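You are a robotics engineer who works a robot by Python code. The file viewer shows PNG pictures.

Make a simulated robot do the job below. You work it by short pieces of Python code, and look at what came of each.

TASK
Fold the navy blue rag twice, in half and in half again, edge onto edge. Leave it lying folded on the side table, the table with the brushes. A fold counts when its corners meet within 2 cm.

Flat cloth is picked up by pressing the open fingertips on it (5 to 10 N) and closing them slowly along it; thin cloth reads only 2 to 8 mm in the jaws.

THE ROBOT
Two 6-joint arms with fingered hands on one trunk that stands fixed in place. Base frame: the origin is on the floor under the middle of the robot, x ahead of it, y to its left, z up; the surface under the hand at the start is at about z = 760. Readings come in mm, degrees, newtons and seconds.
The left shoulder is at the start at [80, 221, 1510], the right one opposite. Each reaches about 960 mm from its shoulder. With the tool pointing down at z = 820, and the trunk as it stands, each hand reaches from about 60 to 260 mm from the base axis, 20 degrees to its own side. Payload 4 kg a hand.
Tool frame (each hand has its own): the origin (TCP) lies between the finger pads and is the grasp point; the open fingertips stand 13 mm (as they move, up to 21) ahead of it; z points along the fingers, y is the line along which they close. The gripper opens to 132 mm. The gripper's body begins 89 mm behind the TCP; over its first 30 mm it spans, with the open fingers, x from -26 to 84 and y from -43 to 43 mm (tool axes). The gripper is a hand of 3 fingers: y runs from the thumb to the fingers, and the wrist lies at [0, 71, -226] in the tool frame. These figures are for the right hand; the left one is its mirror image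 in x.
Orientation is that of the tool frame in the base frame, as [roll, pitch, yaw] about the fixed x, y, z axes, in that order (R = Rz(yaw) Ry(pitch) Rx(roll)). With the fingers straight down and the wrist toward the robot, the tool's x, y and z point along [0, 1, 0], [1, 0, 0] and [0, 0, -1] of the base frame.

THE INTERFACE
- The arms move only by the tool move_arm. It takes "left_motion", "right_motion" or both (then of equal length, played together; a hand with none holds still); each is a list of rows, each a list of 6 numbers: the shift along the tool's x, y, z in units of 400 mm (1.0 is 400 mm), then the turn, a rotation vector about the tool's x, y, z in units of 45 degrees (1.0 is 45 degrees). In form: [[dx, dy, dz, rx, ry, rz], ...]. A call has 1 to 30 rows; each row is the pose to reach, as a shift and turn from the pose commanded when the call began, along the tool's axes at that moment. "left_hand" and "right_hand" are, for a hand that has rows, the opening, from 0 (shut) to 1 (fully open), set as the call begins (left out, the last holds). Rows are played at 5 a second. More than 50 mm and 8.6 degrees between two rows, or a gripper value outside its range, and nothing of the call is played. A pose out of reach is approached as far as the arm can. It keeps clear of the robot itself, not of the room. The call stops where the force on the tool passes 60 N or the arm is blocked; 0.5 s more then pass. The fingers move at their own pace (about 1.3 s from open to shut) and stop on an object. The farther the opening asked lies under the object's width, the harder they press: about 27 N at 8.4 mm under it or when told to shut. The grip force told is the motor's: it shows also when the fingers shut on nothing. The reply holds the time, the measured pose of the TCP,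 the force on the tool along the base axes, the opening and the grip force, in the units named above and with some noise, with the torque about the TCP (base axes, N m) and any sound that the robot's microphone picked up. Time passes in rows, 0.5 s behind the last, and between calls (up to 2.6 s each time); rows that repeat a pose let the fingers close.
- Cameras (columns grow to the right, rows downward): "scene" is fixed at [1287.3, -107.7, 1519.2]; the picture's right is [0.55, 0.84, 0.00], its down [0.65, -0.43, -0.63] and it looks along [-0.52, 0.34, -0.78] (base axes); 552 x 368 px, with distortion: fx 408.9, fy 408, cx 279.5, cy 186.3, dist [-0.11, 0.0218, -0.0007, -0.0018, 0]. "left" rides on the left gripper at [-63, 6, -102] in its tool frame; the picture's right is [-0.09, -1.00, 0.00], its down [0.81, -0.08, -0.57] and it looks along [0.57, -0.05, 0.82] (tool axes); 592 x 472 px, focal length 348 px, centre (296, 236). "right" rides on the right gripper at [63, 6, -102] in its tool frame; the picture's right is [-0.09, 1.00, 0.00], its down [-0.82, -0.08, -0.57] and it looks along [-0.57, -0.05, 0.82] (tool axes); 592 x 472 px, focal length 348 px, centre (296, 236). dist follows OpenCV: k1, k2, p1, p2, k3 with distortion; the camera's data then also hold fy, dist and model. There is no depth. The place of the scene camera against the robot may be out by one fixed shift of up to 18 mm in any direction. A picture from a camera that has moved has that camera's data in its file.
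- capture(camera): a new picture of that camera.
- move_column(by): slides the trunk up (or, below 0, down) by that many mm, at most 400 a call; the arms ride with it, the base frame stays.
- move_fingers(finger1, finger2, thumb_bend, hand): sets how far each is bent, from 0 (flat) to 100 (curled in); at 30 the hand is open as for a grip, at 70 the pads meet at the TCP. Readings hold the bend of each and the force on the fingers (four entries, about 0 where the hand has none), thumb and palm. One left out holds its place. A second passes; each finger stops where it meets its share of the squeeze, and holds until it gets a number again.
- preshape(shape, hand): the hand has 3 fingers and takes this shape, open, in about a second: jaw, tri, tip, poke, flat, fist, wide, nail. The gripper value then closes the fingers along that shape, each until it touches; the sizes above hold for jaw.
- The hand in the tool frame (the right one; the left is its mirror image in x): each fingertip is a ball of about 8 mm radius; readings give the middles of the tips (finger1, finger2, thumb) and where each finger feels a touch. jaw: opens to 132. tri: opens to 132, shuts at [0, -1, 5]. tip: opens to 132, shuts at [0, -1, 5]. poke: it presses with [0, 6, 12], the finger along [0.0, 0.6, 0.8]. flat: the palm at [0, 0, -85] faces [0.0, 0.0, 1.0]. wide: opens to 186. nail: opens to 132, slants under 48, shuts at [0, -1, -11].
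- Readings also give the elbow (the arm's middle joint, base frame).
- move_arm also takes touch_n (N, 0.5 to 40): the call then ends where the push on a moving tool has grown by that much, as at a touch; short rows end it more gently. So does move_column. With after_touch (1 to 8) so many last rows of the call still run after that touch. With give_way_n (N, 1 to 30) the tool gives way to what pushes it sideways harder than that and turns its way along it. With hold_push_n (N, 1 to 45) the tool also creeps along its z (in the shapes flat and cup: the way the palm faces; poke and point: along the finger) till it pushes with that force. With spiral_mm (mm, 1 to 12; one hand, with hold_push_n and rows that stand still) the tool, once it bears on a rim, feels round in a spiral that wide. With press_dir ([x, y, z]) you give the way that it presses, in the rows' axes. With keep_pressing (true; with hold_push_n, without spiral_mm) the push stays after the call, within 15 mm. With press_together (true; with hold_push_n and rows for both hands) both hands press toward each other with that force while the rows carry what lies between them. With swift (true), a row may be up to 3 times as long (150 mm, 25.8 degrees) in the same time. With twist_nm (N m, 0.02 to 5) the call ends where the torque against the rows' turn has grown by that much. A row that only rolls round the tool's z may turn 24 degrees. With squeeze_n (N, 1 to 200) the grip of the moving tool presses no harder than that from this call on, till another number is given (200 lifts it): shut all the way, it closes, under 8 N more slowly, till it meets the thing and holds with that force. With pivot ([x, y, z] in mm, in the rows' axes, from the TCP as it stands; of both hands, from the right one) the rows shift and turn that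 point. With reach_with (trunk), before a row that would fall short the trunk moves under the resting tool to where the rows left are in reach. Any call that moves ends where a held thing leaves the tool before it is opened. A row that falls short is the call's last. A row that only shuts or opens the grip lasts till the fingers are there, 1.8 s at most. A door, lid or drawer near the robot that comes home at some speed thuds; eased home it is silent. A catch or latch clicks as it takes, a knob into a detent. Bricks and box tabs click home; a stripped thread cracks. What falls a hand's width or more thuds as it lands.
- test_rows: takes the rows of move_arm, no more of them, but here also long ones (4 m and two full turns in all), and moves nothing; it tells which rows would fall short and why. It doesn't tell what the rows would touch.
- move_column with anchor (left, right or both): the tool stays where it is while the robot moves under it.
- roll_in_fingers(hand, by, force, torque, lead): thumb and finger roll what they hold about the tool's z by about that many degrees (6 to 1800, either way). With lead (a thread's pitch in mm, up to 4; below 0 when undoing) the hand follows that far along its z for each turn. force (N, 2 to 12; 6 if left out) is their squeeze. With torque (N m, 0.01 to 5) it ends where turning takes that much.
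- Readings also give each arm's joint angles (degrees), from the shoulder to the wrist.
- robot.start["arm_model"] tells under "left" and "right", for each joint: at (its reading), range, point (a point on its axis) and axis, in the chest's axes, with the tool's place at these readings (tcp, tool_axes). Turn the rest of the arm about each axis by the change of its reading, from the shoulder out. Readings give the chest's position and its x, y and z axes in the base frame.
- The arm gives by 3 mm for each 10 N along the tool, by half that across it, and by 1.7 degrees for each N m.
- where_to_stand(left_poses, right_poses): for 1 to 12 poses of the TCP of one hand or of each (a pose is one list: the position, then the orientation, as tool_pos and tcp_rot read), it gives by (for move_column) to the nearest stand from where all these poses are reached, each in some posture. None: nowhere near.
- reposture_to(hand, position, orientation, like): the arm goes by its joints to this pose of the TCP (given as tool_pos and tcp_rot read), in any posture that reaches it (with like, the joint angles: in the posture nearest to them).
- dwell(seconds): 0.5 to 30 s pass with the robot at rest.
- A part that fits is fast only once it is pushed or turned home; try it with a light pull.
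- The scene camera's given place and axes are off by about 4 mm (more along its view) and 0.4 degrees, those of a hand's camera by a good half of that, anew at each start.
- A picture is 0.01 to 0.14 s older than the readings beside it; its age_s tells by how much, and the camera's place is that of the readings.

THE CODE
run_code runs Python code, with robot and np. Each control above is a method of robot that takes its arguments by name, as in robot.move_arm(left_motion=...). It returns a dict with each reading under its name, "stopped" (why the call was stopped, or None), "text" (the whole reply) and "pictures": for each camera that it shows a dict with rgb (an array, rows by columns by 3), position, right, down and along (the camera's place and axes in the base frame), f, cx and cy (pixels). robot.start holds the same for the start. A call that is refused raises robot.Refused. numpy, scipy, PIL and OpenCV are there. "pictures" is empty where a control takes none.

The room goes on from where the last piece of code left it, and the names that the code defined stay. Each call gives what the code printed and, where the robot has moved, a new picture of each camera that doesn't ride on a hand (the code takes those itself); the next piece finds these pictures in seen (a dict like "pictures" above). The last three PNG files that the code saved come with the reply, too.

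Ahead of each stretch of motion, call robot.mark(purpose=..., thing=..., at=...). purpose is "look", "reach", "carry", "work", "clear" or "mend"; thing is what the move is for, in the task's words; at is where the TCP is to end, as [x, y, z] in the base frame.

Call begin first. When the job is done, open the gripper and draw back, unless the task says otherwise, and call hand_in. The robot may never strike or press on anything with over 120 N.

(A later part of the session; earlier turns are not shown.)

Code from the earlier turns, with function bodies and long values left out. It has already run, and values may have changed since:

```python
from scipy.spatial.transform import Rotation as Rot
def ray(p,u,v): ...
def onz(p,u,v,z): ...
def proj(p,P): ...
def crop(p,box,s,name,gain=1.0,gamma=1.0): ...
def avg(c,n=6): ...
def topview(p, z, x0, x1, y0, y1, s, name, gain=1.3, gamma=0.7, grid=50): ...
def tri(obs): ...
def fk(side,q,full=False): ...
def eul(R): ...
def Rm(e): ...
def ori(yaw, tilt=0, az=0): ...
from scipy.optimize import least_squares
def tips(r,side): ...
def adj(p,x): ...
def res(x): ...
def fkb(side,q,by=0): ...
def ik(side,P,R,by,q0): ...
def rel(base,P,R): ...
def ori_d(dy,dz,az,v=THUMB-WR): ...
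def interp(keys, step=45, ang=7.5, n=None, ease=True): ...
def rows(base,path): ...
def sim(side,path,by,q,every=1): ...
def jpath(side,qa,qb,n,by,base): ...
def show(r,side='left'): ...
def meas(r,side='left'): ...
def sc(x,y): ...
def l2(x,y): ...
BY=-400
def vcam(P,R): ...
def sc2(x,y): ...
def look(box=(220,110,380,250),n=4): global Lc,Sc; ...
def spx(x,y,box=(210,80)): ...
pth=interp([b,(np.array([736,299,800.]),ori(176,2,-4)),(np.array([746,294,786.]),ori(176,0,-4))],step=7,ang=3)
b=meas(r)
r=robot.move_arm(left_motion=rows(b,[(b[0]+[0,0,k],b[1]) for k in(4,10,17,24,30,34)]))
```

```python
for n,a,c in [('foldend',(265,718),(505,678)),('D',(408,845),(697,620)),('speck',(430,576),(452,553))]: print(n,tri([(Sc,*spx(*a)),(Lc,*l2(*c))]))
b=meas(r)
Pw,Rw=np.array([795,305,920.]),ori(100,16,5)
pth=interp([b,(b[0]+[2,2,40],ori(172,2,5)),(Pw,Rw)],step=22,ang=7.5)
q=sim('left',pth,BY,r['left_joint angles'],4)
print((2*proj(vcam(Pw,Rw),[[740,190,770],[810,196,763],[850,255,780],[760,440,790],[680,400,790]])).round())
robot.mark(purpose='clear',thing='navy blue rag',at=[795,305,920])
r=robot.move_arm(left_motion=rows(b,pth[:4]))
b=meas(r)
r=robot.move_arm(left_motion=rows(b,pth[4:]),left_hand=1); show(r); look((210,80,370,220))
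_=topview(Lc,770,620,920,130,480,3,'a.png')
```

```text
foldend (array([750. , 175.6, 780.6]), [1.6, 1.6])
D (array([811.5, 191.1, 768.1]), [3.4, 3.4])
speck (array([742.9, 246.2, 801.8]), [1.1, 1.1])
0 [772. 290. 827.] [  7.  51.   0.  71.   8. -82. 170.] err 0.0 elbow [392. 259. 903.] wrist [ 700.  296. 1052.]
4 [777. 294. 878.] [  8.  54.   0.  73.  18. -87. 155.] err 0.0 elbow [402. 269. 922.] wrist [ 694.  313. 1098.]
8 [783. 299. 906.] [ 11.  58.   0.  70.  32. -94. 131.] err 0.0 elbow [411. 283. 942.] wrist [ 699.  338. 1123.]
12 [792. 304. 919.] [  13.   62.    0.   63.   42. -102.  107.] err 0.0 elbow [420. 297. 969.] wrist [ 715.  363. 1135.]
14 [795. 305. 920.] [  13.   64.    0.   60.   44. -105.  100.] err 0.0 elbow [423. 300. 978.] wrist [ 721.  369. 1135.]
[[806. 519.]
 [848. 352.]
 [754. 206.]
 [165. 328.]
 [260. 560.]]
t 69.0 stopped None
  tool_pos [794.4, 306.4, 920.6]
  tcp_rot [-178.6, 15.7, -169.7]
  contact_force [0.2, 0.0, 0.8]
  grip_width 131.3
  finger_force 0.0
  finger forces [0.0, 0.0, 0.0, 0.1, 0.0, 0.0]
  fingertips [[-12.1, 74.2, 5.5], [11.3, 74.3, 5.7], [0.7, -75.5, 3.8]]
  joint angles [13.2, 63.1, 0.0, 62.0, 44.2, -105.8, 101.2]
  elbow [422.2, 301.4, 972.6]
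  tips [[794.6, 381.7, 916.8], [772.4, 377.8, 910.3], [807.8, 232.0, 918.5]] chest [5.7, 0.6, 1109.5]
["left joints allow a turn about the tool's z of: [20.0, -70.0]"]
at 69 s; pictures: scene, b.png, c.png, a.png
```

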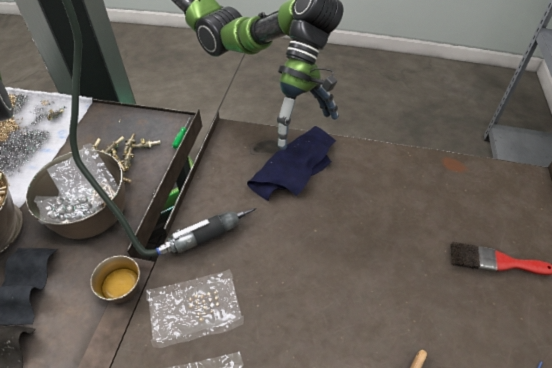

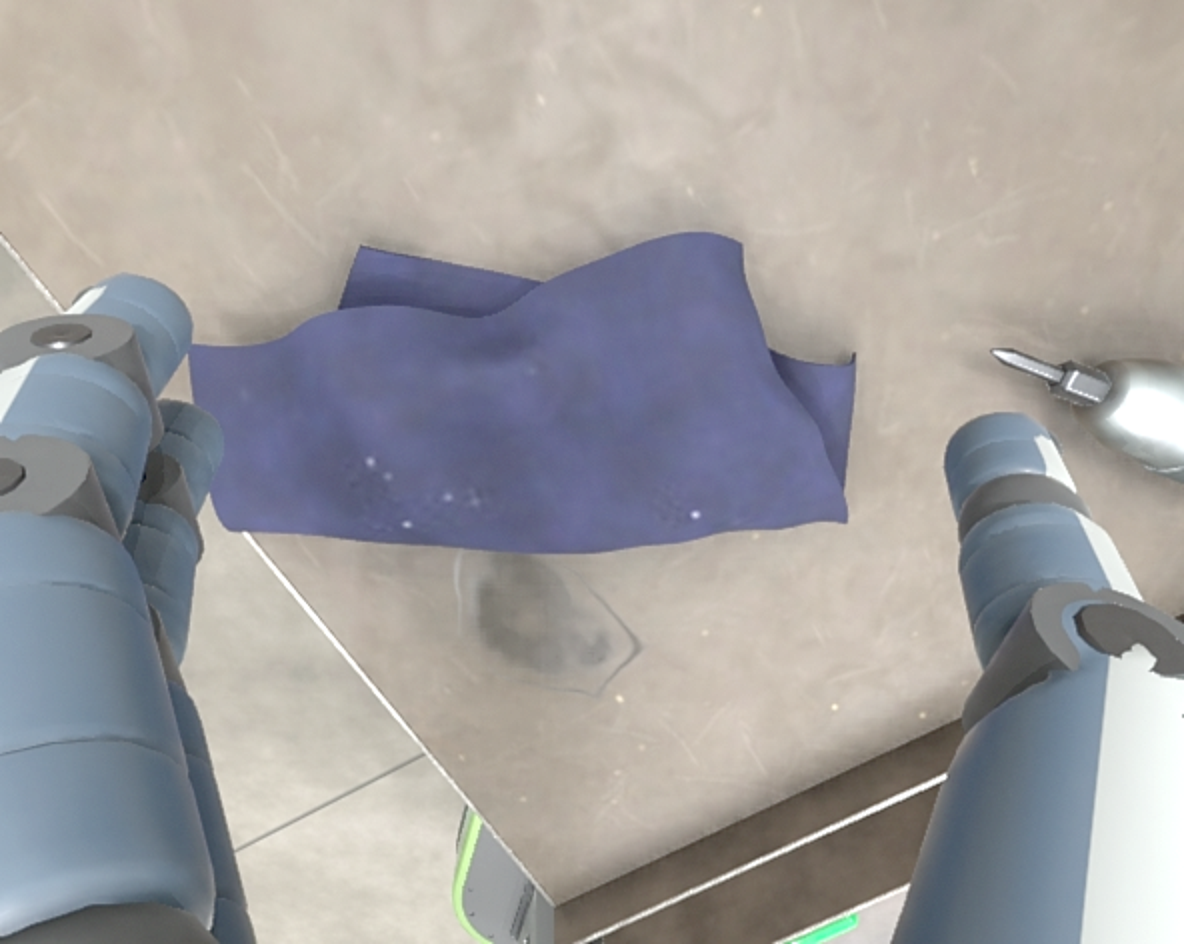

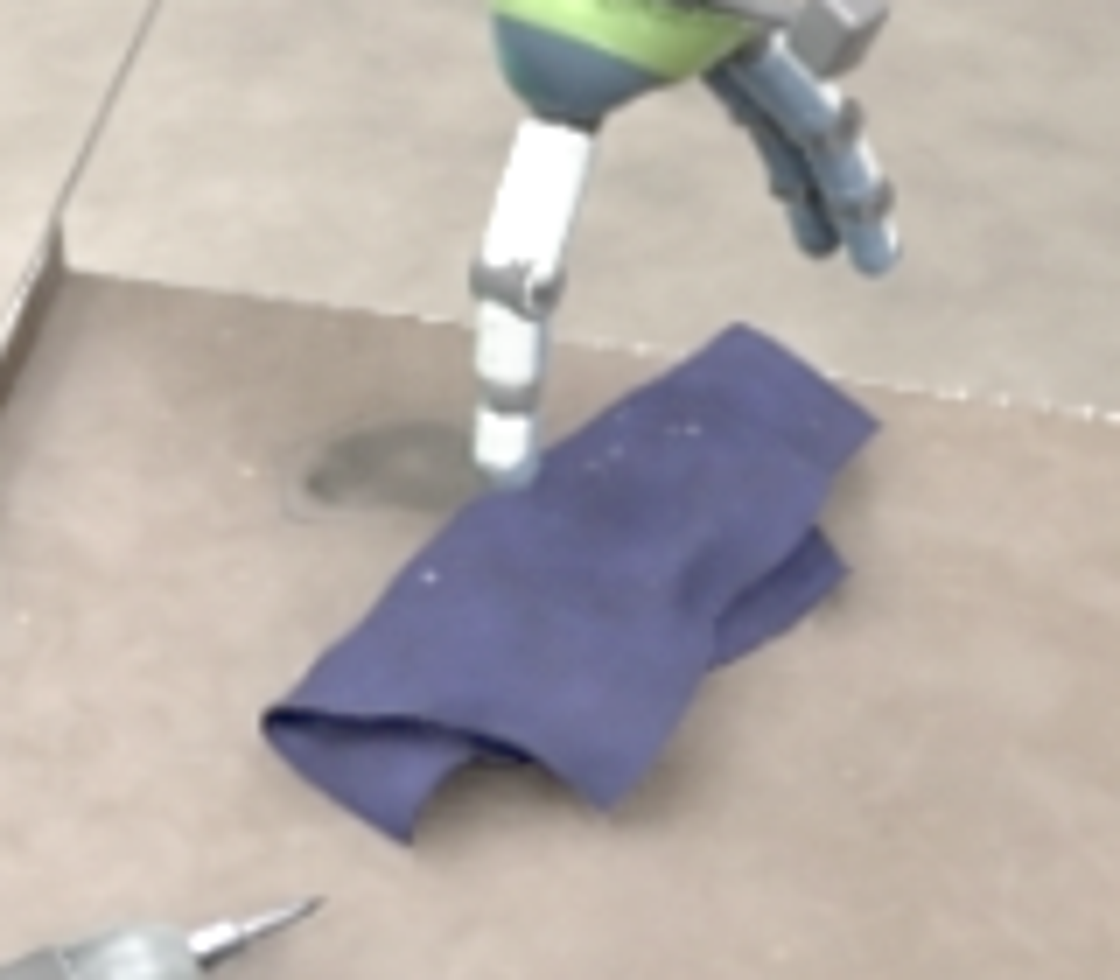

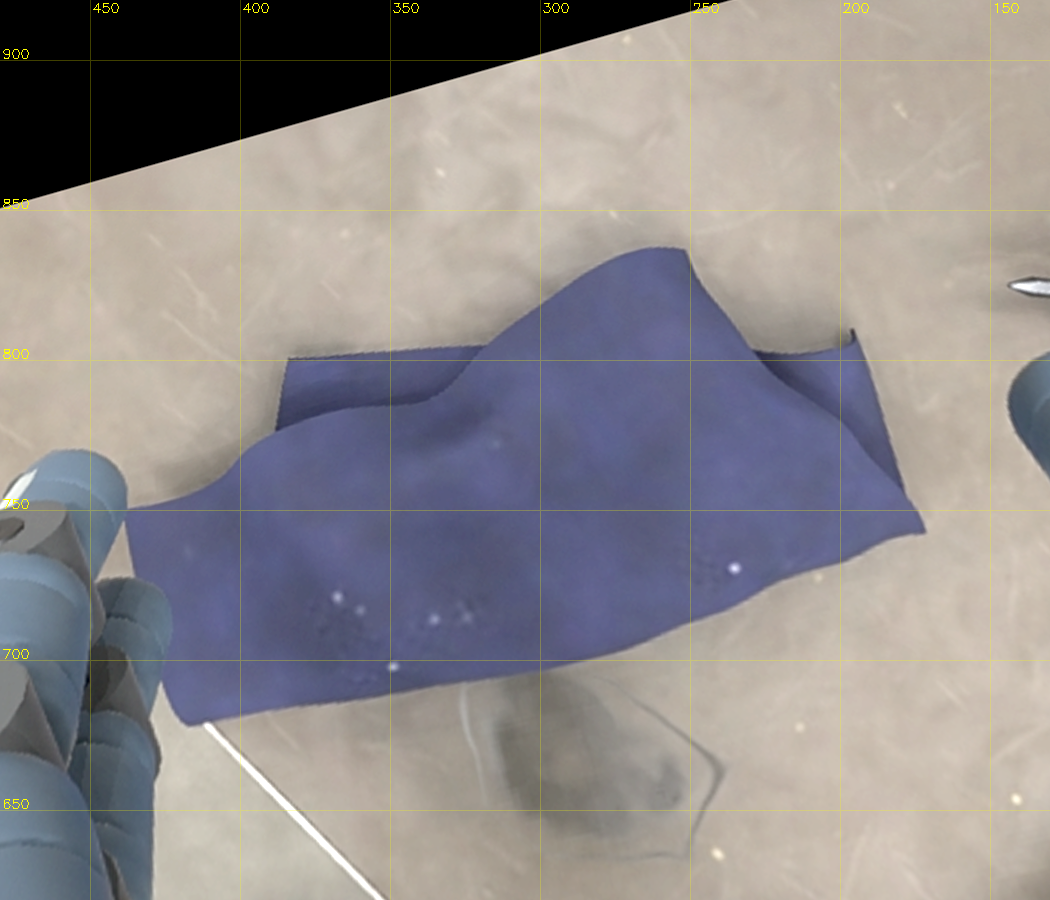

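```python
for n,a,c in [('foldD',(265,718),(847,521)),('D',(408,845),(855,353)),('C',(608,808),(742,244)),('A',(850,572),(360,246)),('B',(882,424),(190,345)),('foldA',(738,323),(228,528)),('sp',(692,430),(371,462))]: print(n,tri([(Sc,*spx(*a)),(Lc,*l2(*c))]))
b=meas(r)
P1,R1=np.array([738,314,787.]),ori(109.5)
pth=interp([b,(P1+[8,0,50],ori(109,2,5)),(P1,R1)],step=22,ang=6)
q=sim('left',pth,BY,r['left_joint angles'],4); print(ik('left',np.array([739,290,777.]),ori(86),BY,q))
t=robot.test_rows(left_motion=rows(b,pth))['text']; print(t)
if t.startswith('every'):
    robot.mark(purpose='mend',thing='navy blue rag',at=[738,314,787])
    r=robot.move_arm(left_motion=rows(b,pth)); show(r); look((210,80,370,220))
```

```text
foldD (array([747.4, 176.8, 777. ]), [1.7, 1.7])
D (array([810.9, 193.6, 763.6]), [1.0, 1.0])
C (array([838.2, 253.4, 771. ]), [1.9, 1.9])
A (array([801.3, 383.8, 774.5]), [1.0, 1.0])
B (array([753.6, 434.7, 780.7]), [1.3, 1.3])
foldA (array([699.8, 406.2, 804.3]), [1.8, 1.8])
sp (array([733.7, 362.3, 800.5]), [0.8, 0.8])
0 [790. 307. 916.] [  13.   63.    0.   60.   44. -105.  101.] err 0.0 elbow [421. 301. 975.] wrist [ 719.  371. 1132.]
4 [753. 313. 858.] [  14.   58.    0.   62.   43. -107.  109.] err 0.0 elbow [407. 302. 942.] wrist [ 712.  378. 1082.]
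8 [738. 314. 793.] [  14.   54.    0.   59.   41. -104.  109.] err 0.0 elbow [394. 300. 919.] wrist [ 714.  381. 1019.]
9 [738. 314. 787.] [  14.   54.    0.   59.   41. -104.  109.] err 0.0 elbow [394. 300. 918.] wrist [ 714.  381. 1013.]
(array([  11.86002484,   58.54128267,    0.        ,   47.12072322,
         41.84623899, -112.09273743,   88.24533551]), np.float64(6.035630979779427e-13))
every row is in reach
left fingertips at the last pose, as now bent (base frame): [[724.0, 387.0, 781.0], [701.0, 379.0, 780.0], [762.0, 243.0, 782.0]]
t 71.4 stopped None
  tool_pos [738.3, 313.1, 787.0]
  tcp_rot [179.9, 0.2, -160.5]
  contact_force [-0.1, 0.1, 1.4]
  grip_width 131.3
  finger_force 0.0
  finger forces [0.0, 0.0, 0.0, 0.0, 0.1, 0.0]
  fingertips [[-12.1, 74.2, 5.5], [11.3, 74.3, 5.7], [0.7, -75.5, 3.8]]
  joint angles [14.1, 52.7, 0.0, 61.0, 41.3, -104.4, 109.2]
  elbow [393.7, 300.2, 914.0]
  tips [[725.0, 387.1, 781.7], [702.9, 379.4, 781.4], [762.9, 241.7, 783.1]] chest [5.6, 0.5, 1109.5]
["left joints allow a turn about the tool's z of: [20.0, -70.0]"]
at 71 s; pictures: scene, b.png, c.png
```

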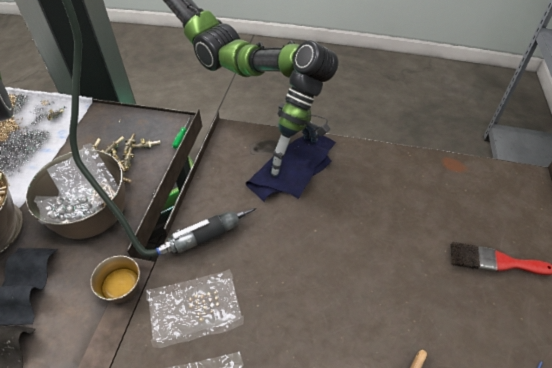

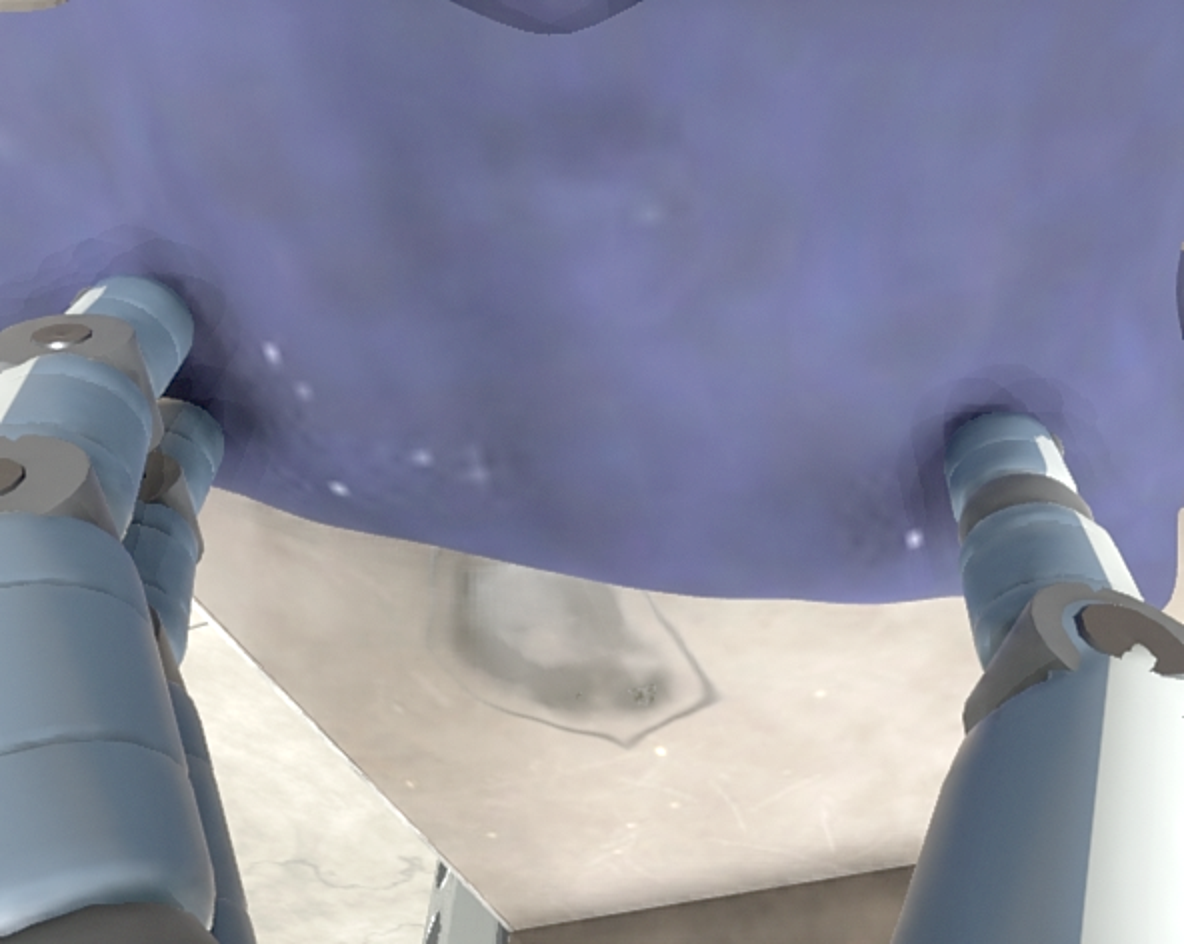

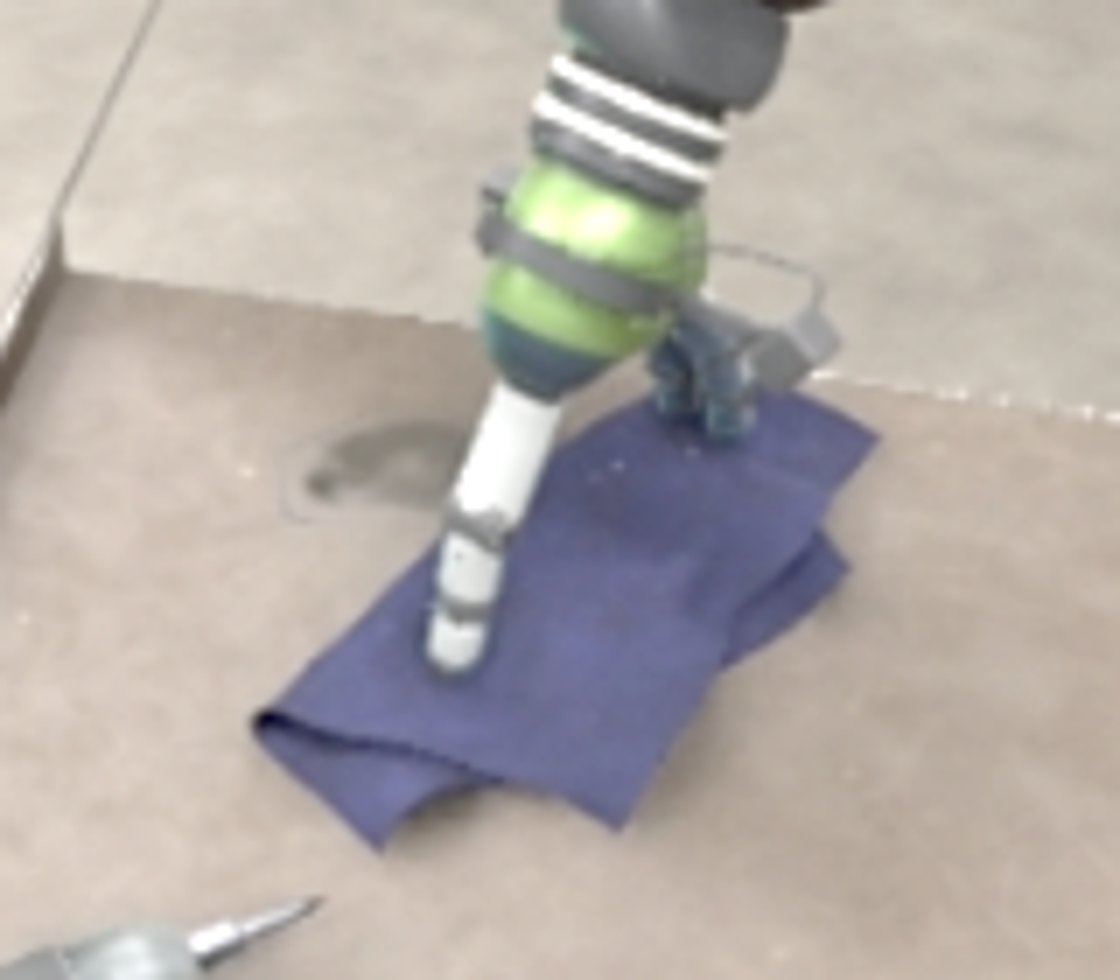

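```python
b=meas(r)
pth=interp([b,(np.array([739,301,786.]),ori(99))],step=3,ang=2.2)
robot.mark(purpose='mend',thing='navy blue rag',at=[739,301,786])
r=robot.move_arm(left_motion=rows(b,pth)); show(r); look((210,80,370,220))
```

```text
t 73.3 stopped None
  tool_pos [738.6, 302.2, 785.1]
  tcp_rot [-179.9, -0.3, -171.1]
  contact_force [1.1, -0.1, 1.2]
  grip_width 131.3
  finger_force 0.1
  finger forces [0.1, 0.1, 0.1, 0.1, 0.0, 0.0]
  fingertips [[-12.1, 74.2, 5.5], [11.3, 74.3, 5.7], [0.7, -75.5, 3.8]]
  joint angles [13.2, 55.2, 0.0, 55.8, 42.7, -108.7, 100.8]
  elbow [396.6, 295.7, 927.8]
  tips [[739.0, 377.4, 779.4], [715.9, 373.8, 779.3], [749.6, 227.5, 781.4]] chest [5.6, 0.5, 1109.5]
["left joints allow a turn about the tool's z of: [10.0, -80.0]"]
at 73 s; pictures: scene, b.png, c.png
```

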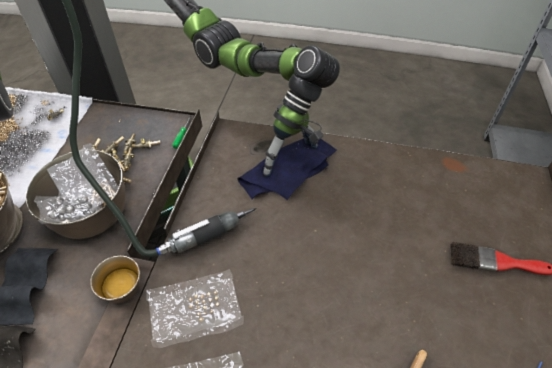

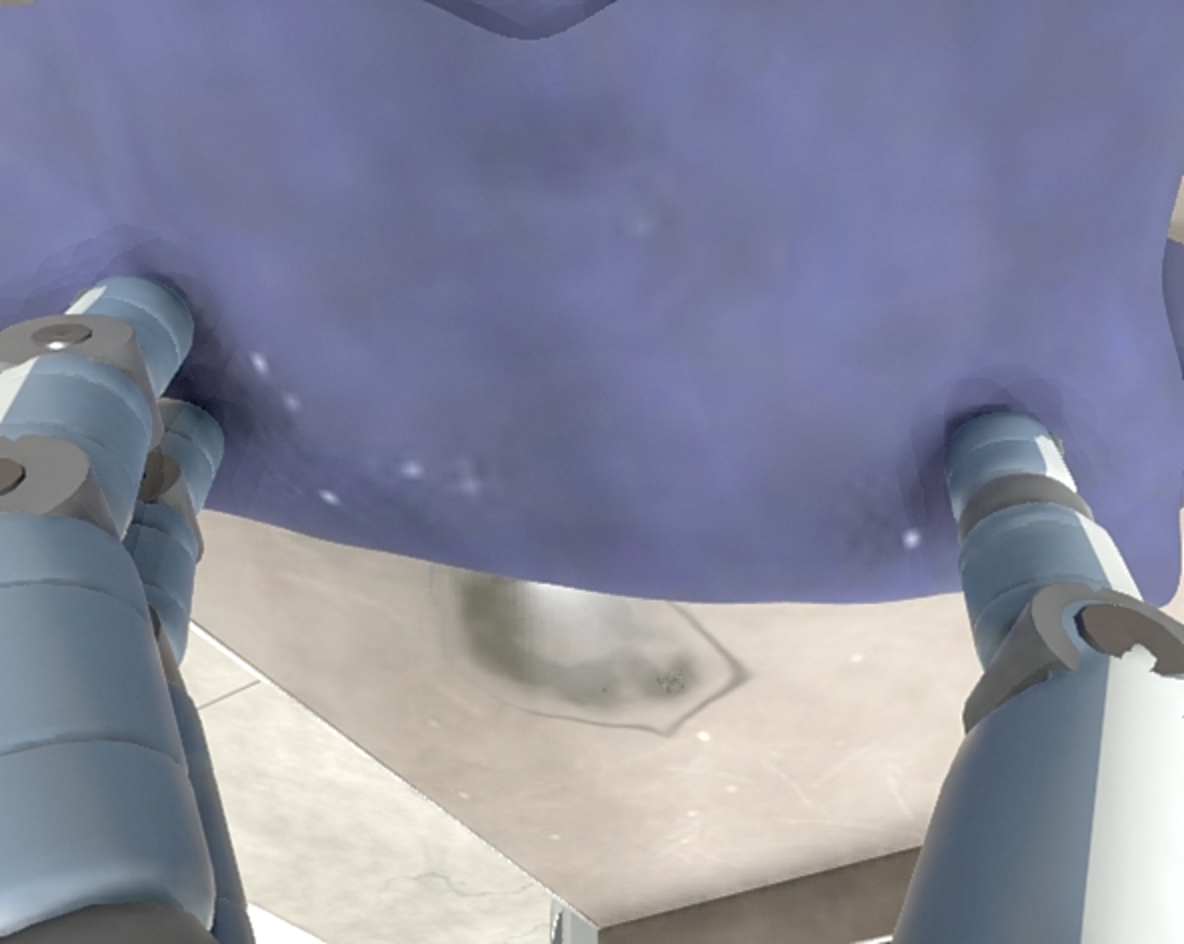

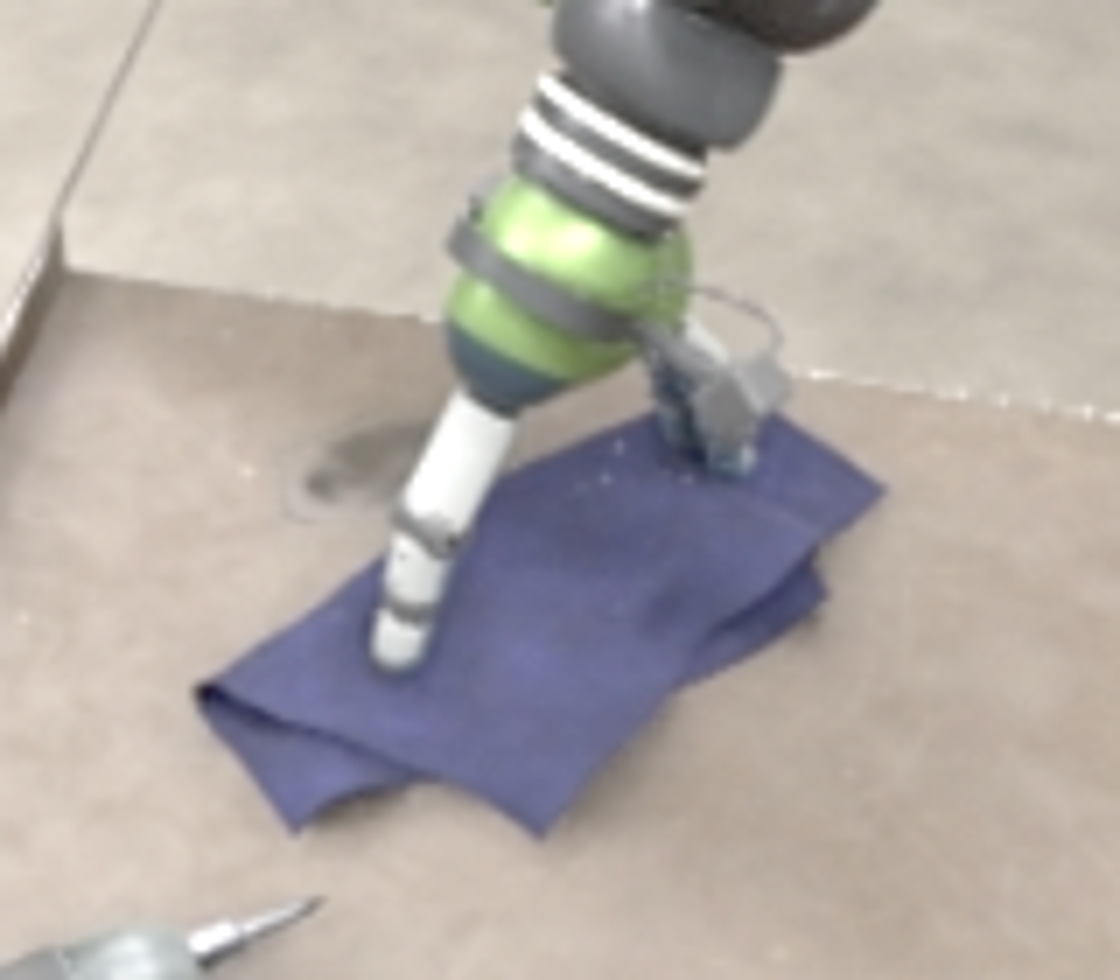

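```python
b=meas(r)
pth=interp([b,(b[0]+[-12,30,0],b[1])],step=9)
robot.mark(purpose='mend',thing='navy blue rag',at=[float(a) for a in pth[-1][0].round()])
r=robot.move_arm(left_motion=rows(b,pth))
b=meas(r)
Pw,Rw=np.array([780,240,865.]),ori(100,8,5)
pth=interp([b,(b[0]+[0,0,40],b[1]),(Pw,Rw)],step=22,ang=6)
t=robot.test_rows(left_motion=rows(b,pth))['text']; print(t)
if t.startswith('every'):
    robot.mark(purpose='mend',thing='navy blue rag',at=[780,240,865])
    r=robot.move_arm(left_motion=rows(b,pth)); show(r); look((210,80,370,220)); _=topview(Lc,768,620,920,130,480,3,'a.png')
```

```text
every row is in reach
left fingertips at the last pose, as now bent (base frame): [[779.0, 315.0, 863.0], [756.0, 310.0, 858.0], [793.0, 166.0, 864.0]]
t 77.4 stopped None
  tool_pos [781.2, 239.9, 866.4]
  tcp_rot [-179.3, 8.1, -170.0]
  contact_force [0.3, 0.3, 0.2]
  grip_width 131.3
  finger_force 0.1
  finger forces [0.1, 0.1, 0.0, 0.1, 0.1, 0.1]
  fingertips [[-12.1, 74.2, 5.5], [11.3, 74.3, 5.7], [0.7, -75.5, 3.8]]
  joint angles [7.5, 59.7, 0.0, 60.3, 42.1, -104.9, 106.3]
  elbow [418.7, 266.7, 953.7]
  tips [[781.0, 315.1, 861.8], [758.2, 311.2, 858.3], [794.0, 165.5, 863.5]] chest [5.7, 0.3, 1109.5]
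["left joints allow a turn about the tool's z of: [20.0, -70.0]"]
at 77 s; pictures: scene, b.png, c.png, a.png
```

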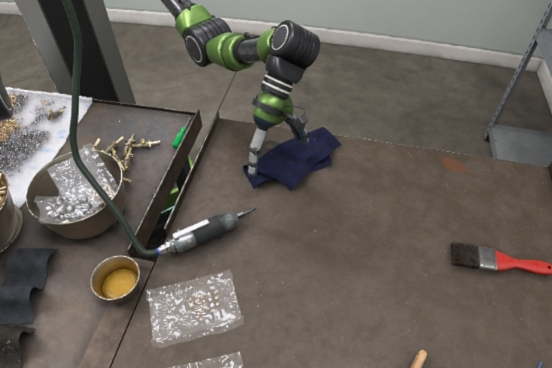

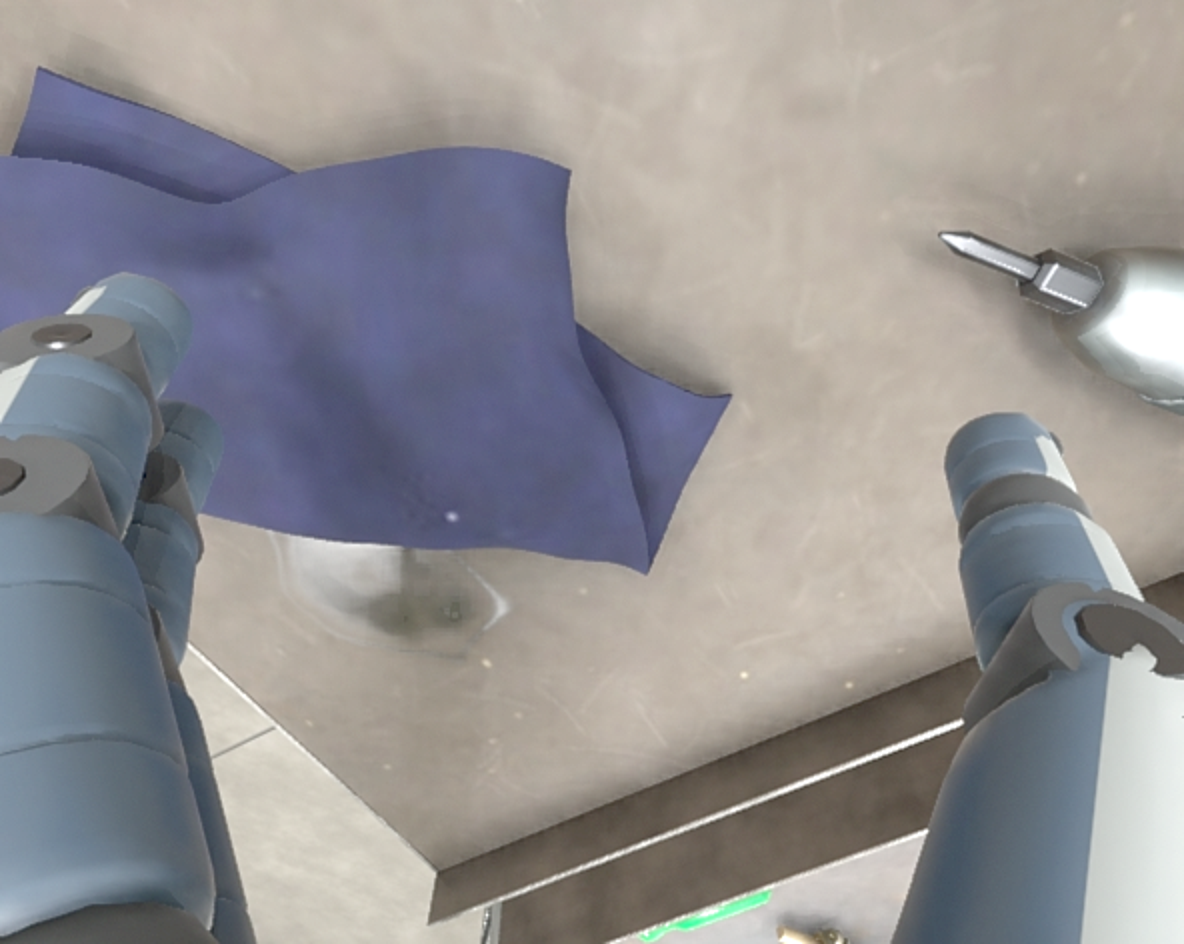

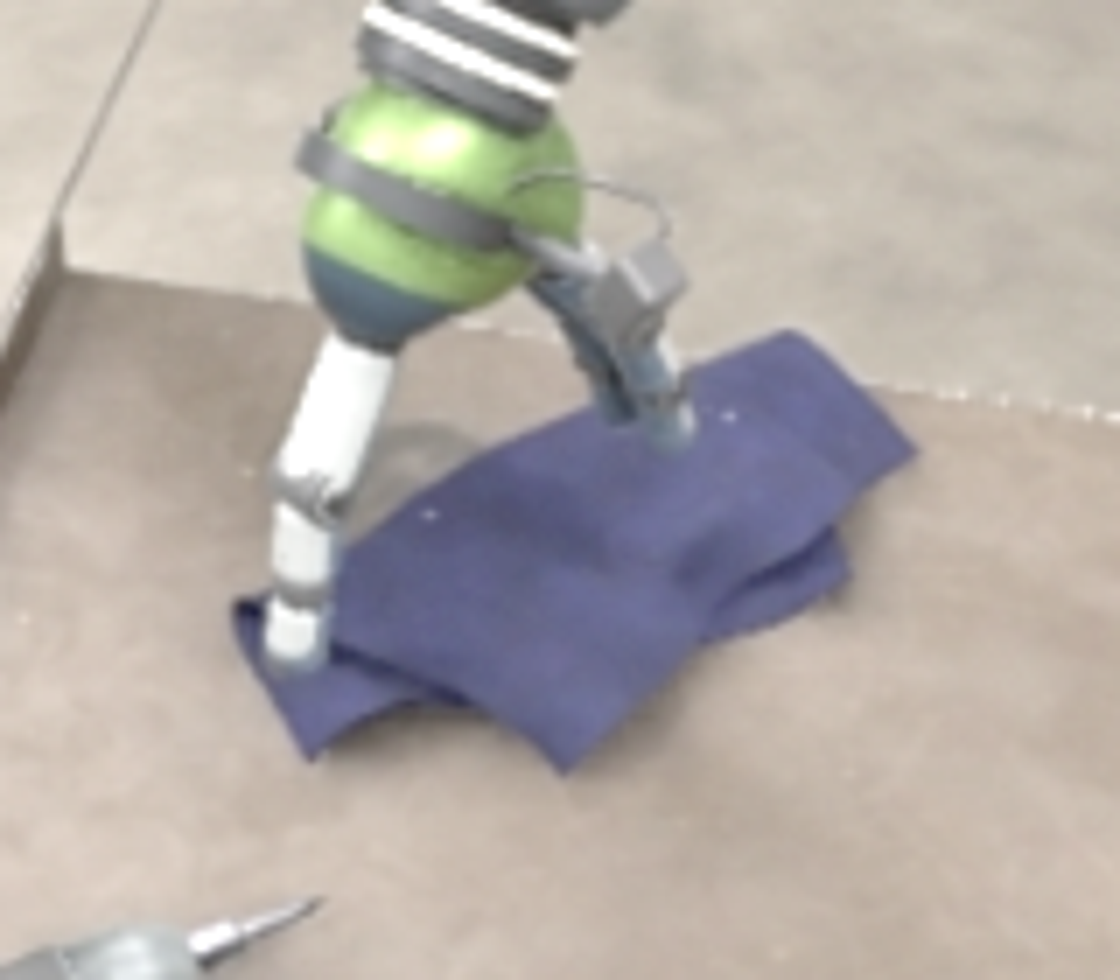

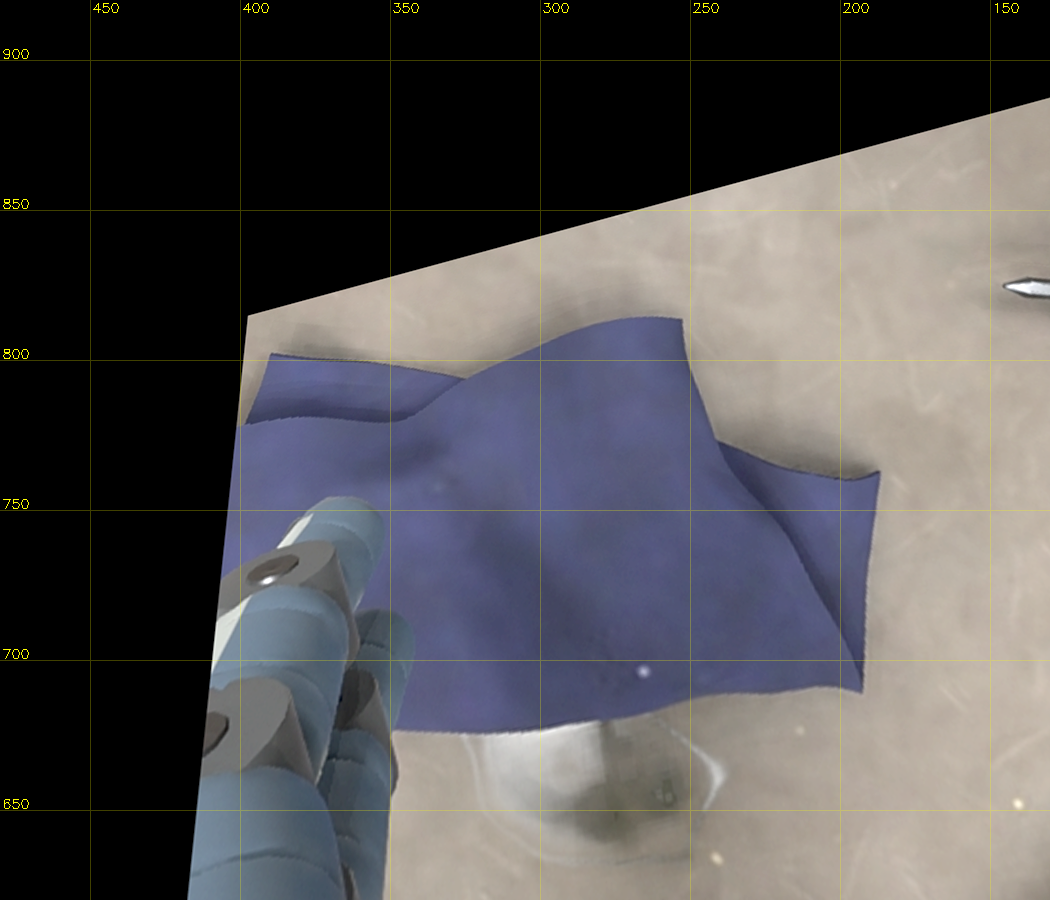

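```python
for n,a,c in [('foldD',(235,603),(648,574)),('D',(312,765),(732,394)),('C',(565,775),(571,171)),('A',(852,575),(38,67)),('speck',(430,514),(452,517))]: print(n,tri([(Sc,*spx(*a)),(Lc,*l2(*c))]))
print('B',onz(Sc,*spx(918,450),778),'foldA',onz(Sc,*spx(790,330),800))
```

```text
foldD (array([696.3, 195.3, 775.8]), [1.2, 1.2])
D (array([762.4, 185.5, 761.1]), [1.4, 1.4])
C (array([814.1, 253.7, 762.3]), [1.3, 1.3])
A (array([803.1, 385.1, 774.4]), [0.6, 0.6])
speck (array([715. , 264.4, 796.7]), [0.6, 0.6])
B [769.77861647 440.64606545 778.        ] foldA [711.21297133 424.03102748 800.        ]
at 77 s; pictures: none, as the robot has not moved
```

```python
b=meas(r)
Rp=ori(156); Tt=np.array([0,-21.5,4.]); Tw=np.array([754,199,771.])
Pp=Tw-Rp@Tt; print(Pp,Pp+Rp@[-12,20,5])
pth=interp([b,(Pp+[8,6,50],ori(146,2,5)),(Pp+[0,0,34],Rp)],step=20,ang=7)
t=robot.test_rows(left_motion=rows(b,pth))['text']; print(t)
if t.startswith('every'):
    robot.mark(purpose='mend',thing='navy blue rag',at=[float(a) for a in Pp.round()])
    r=robot.move_arm(left_motion=rows(b,pth),left_hand=24/132)
    r=robot.move_fingers(finger2=8,hand='left'); show(r); print(r['left_bend']); look((210,80,370,220))
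```

```text
[734.35877266 207.74483783 775.        ] [720.96870322 226.84211618 770.        ]
every row is in reach
left fingertips at the last pose, as now bent (base frame): [[670.0, 248.0, 804.0], [660.0, 226.0, 803.0], [802.0, 177.0, 806.0]]
t 81.5 stopped None
  tool_pos [733.3, 207.2, 809.9]
  tcp_rot [179.9, 0.1, -113.8]
  contact_force [0.2, 0.3, -0.9]
  grip_width 27.6
  finger_force 0.0
  finger forces [0.1, 0.0, 0.0, 0.0, 0.1, 0.1]
  fingertips [[-11.8, 20.3, 5.2], [11.7, 80.2, -0.3], [0.9, -21.7, 3.2]]
  joint angles [1.4, 43.9, 0.0, 82.4, 15.8, -89.0, 159.9]
  elbow [367.2, 227.4, 864.8]
  tips [[719.5, 226.2, 804.8], [655.2, 228.9, 810.3], [752.8, 197.6, 806.7]] chest [5.5, 0.1, 1109.5]
[63.0, 25.0, 63.0]
at 82 s; pictures: scene, b.png, c.png
```

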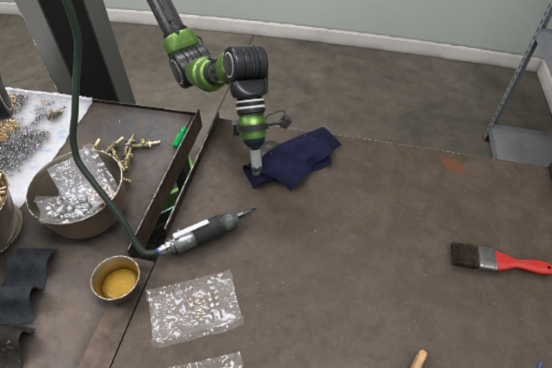

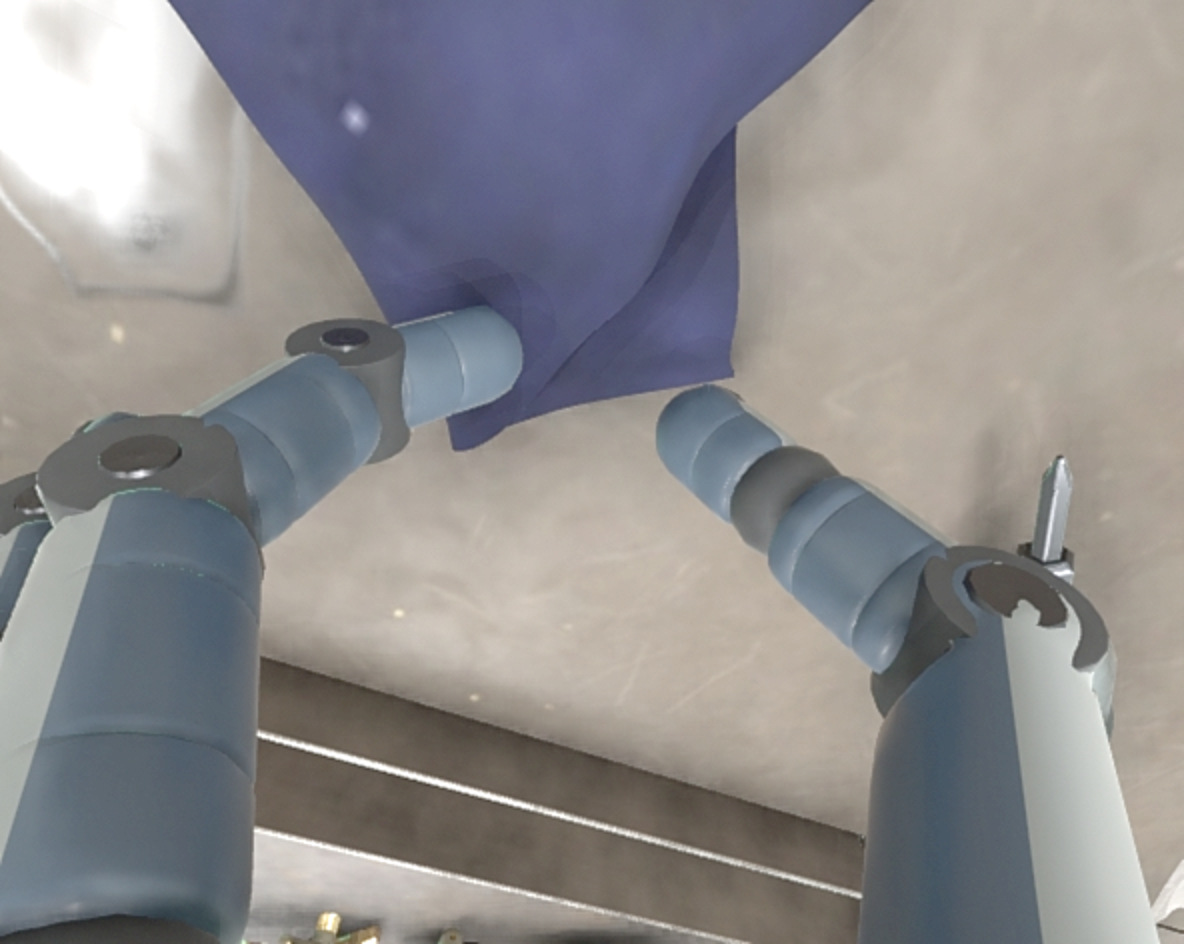

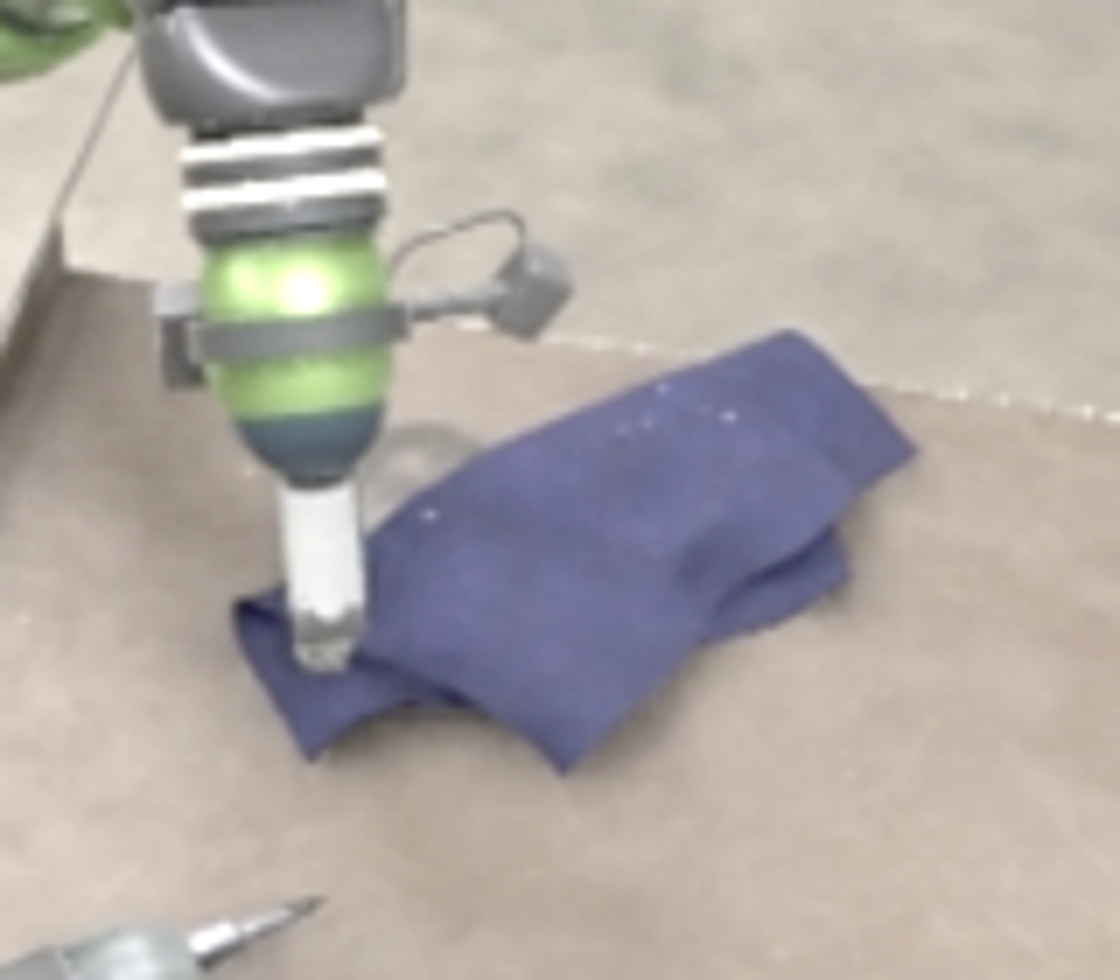

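```python
def pinpose(Tw,psi,Tt,Ft,dz):
    # thumb centre at Tw, finger centre dz above it
    R0_=ori(psi); v=np.array(Ft)-np.array(Tt)
    a=least_squares(lambda a:[(R0_@Rot.from_euler('x',a[0]).as_matrix()@v)[2]-dz],[0.]).x[0]
    R=R0_@Rot.from_euler('x',a).as_matrix()
    return np.array(Tw)-R@np.array(Tt),R
b=meas(r); ft=np.array(r['left_fingertips'])
P,R=pinpose([754,199,784],156,ft[2],ft[0],1.0)
pth=interp([b,(P,R)],step=9,ang=2)
robot.mark(purpose='mend',thing='navy blue rag',at=[float(a) for a in (P-[0,0,13]).round()])
r=robot.move_arm(left_motion=rows(b,pth))
b=meas(r)
r=robot.move_arm(left_motion=rows(b,[(b[0]-[0,0,k],b[1]) for k in (4,8,11,13,15,17,19)]),touch_n=7); show(r); print(r['left_bend']); look((210,80,370,220))
```

```text
t 85.0 stopped stopped in row 7 (left hand): the force on the tool changed by as much as was asked; the commanded pose now lies on the row's line, as far along as the tool got
  tool_pos [735.7, 208.8, 777.6]
  tcp_rot [176.5, 0.2, -113.8]
  contact_force [0.0, -0.2, 2.7]
  grip_width 27.3
  finger_force 0.0
  finger forces [0.1, 0.0, 0.0, 0.1, 0.0, 0.0]
  fingertips [[-11.8, 20.3, 5.2], [12.0, 96.9, -8.1], [0.9, -21.7, 3.2]]
  joint angles [1.0, 43.8, 0.0, 77.2, 14.3, -86.9, 158.8]
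  elbow [368.6, 227.6, 867.4]
  tips [[721.6, 227.9, 773.7], [642.8, 236.6, 791.6], [755.0, 199.3, 773.1]] chest [5.2, -0.0, 1109.4]
["left joints allow a turn about the tool's z of: [80.0, -10.0]", "stopped in row 7 (left hand): the force on the tool changed by as much as was asked; the commanded pose now lies on the row's line, as far along as the tool got"]
[63.0, 8.0, 63.0]
at 85 s; pictures: scene, b.png, c.png
```

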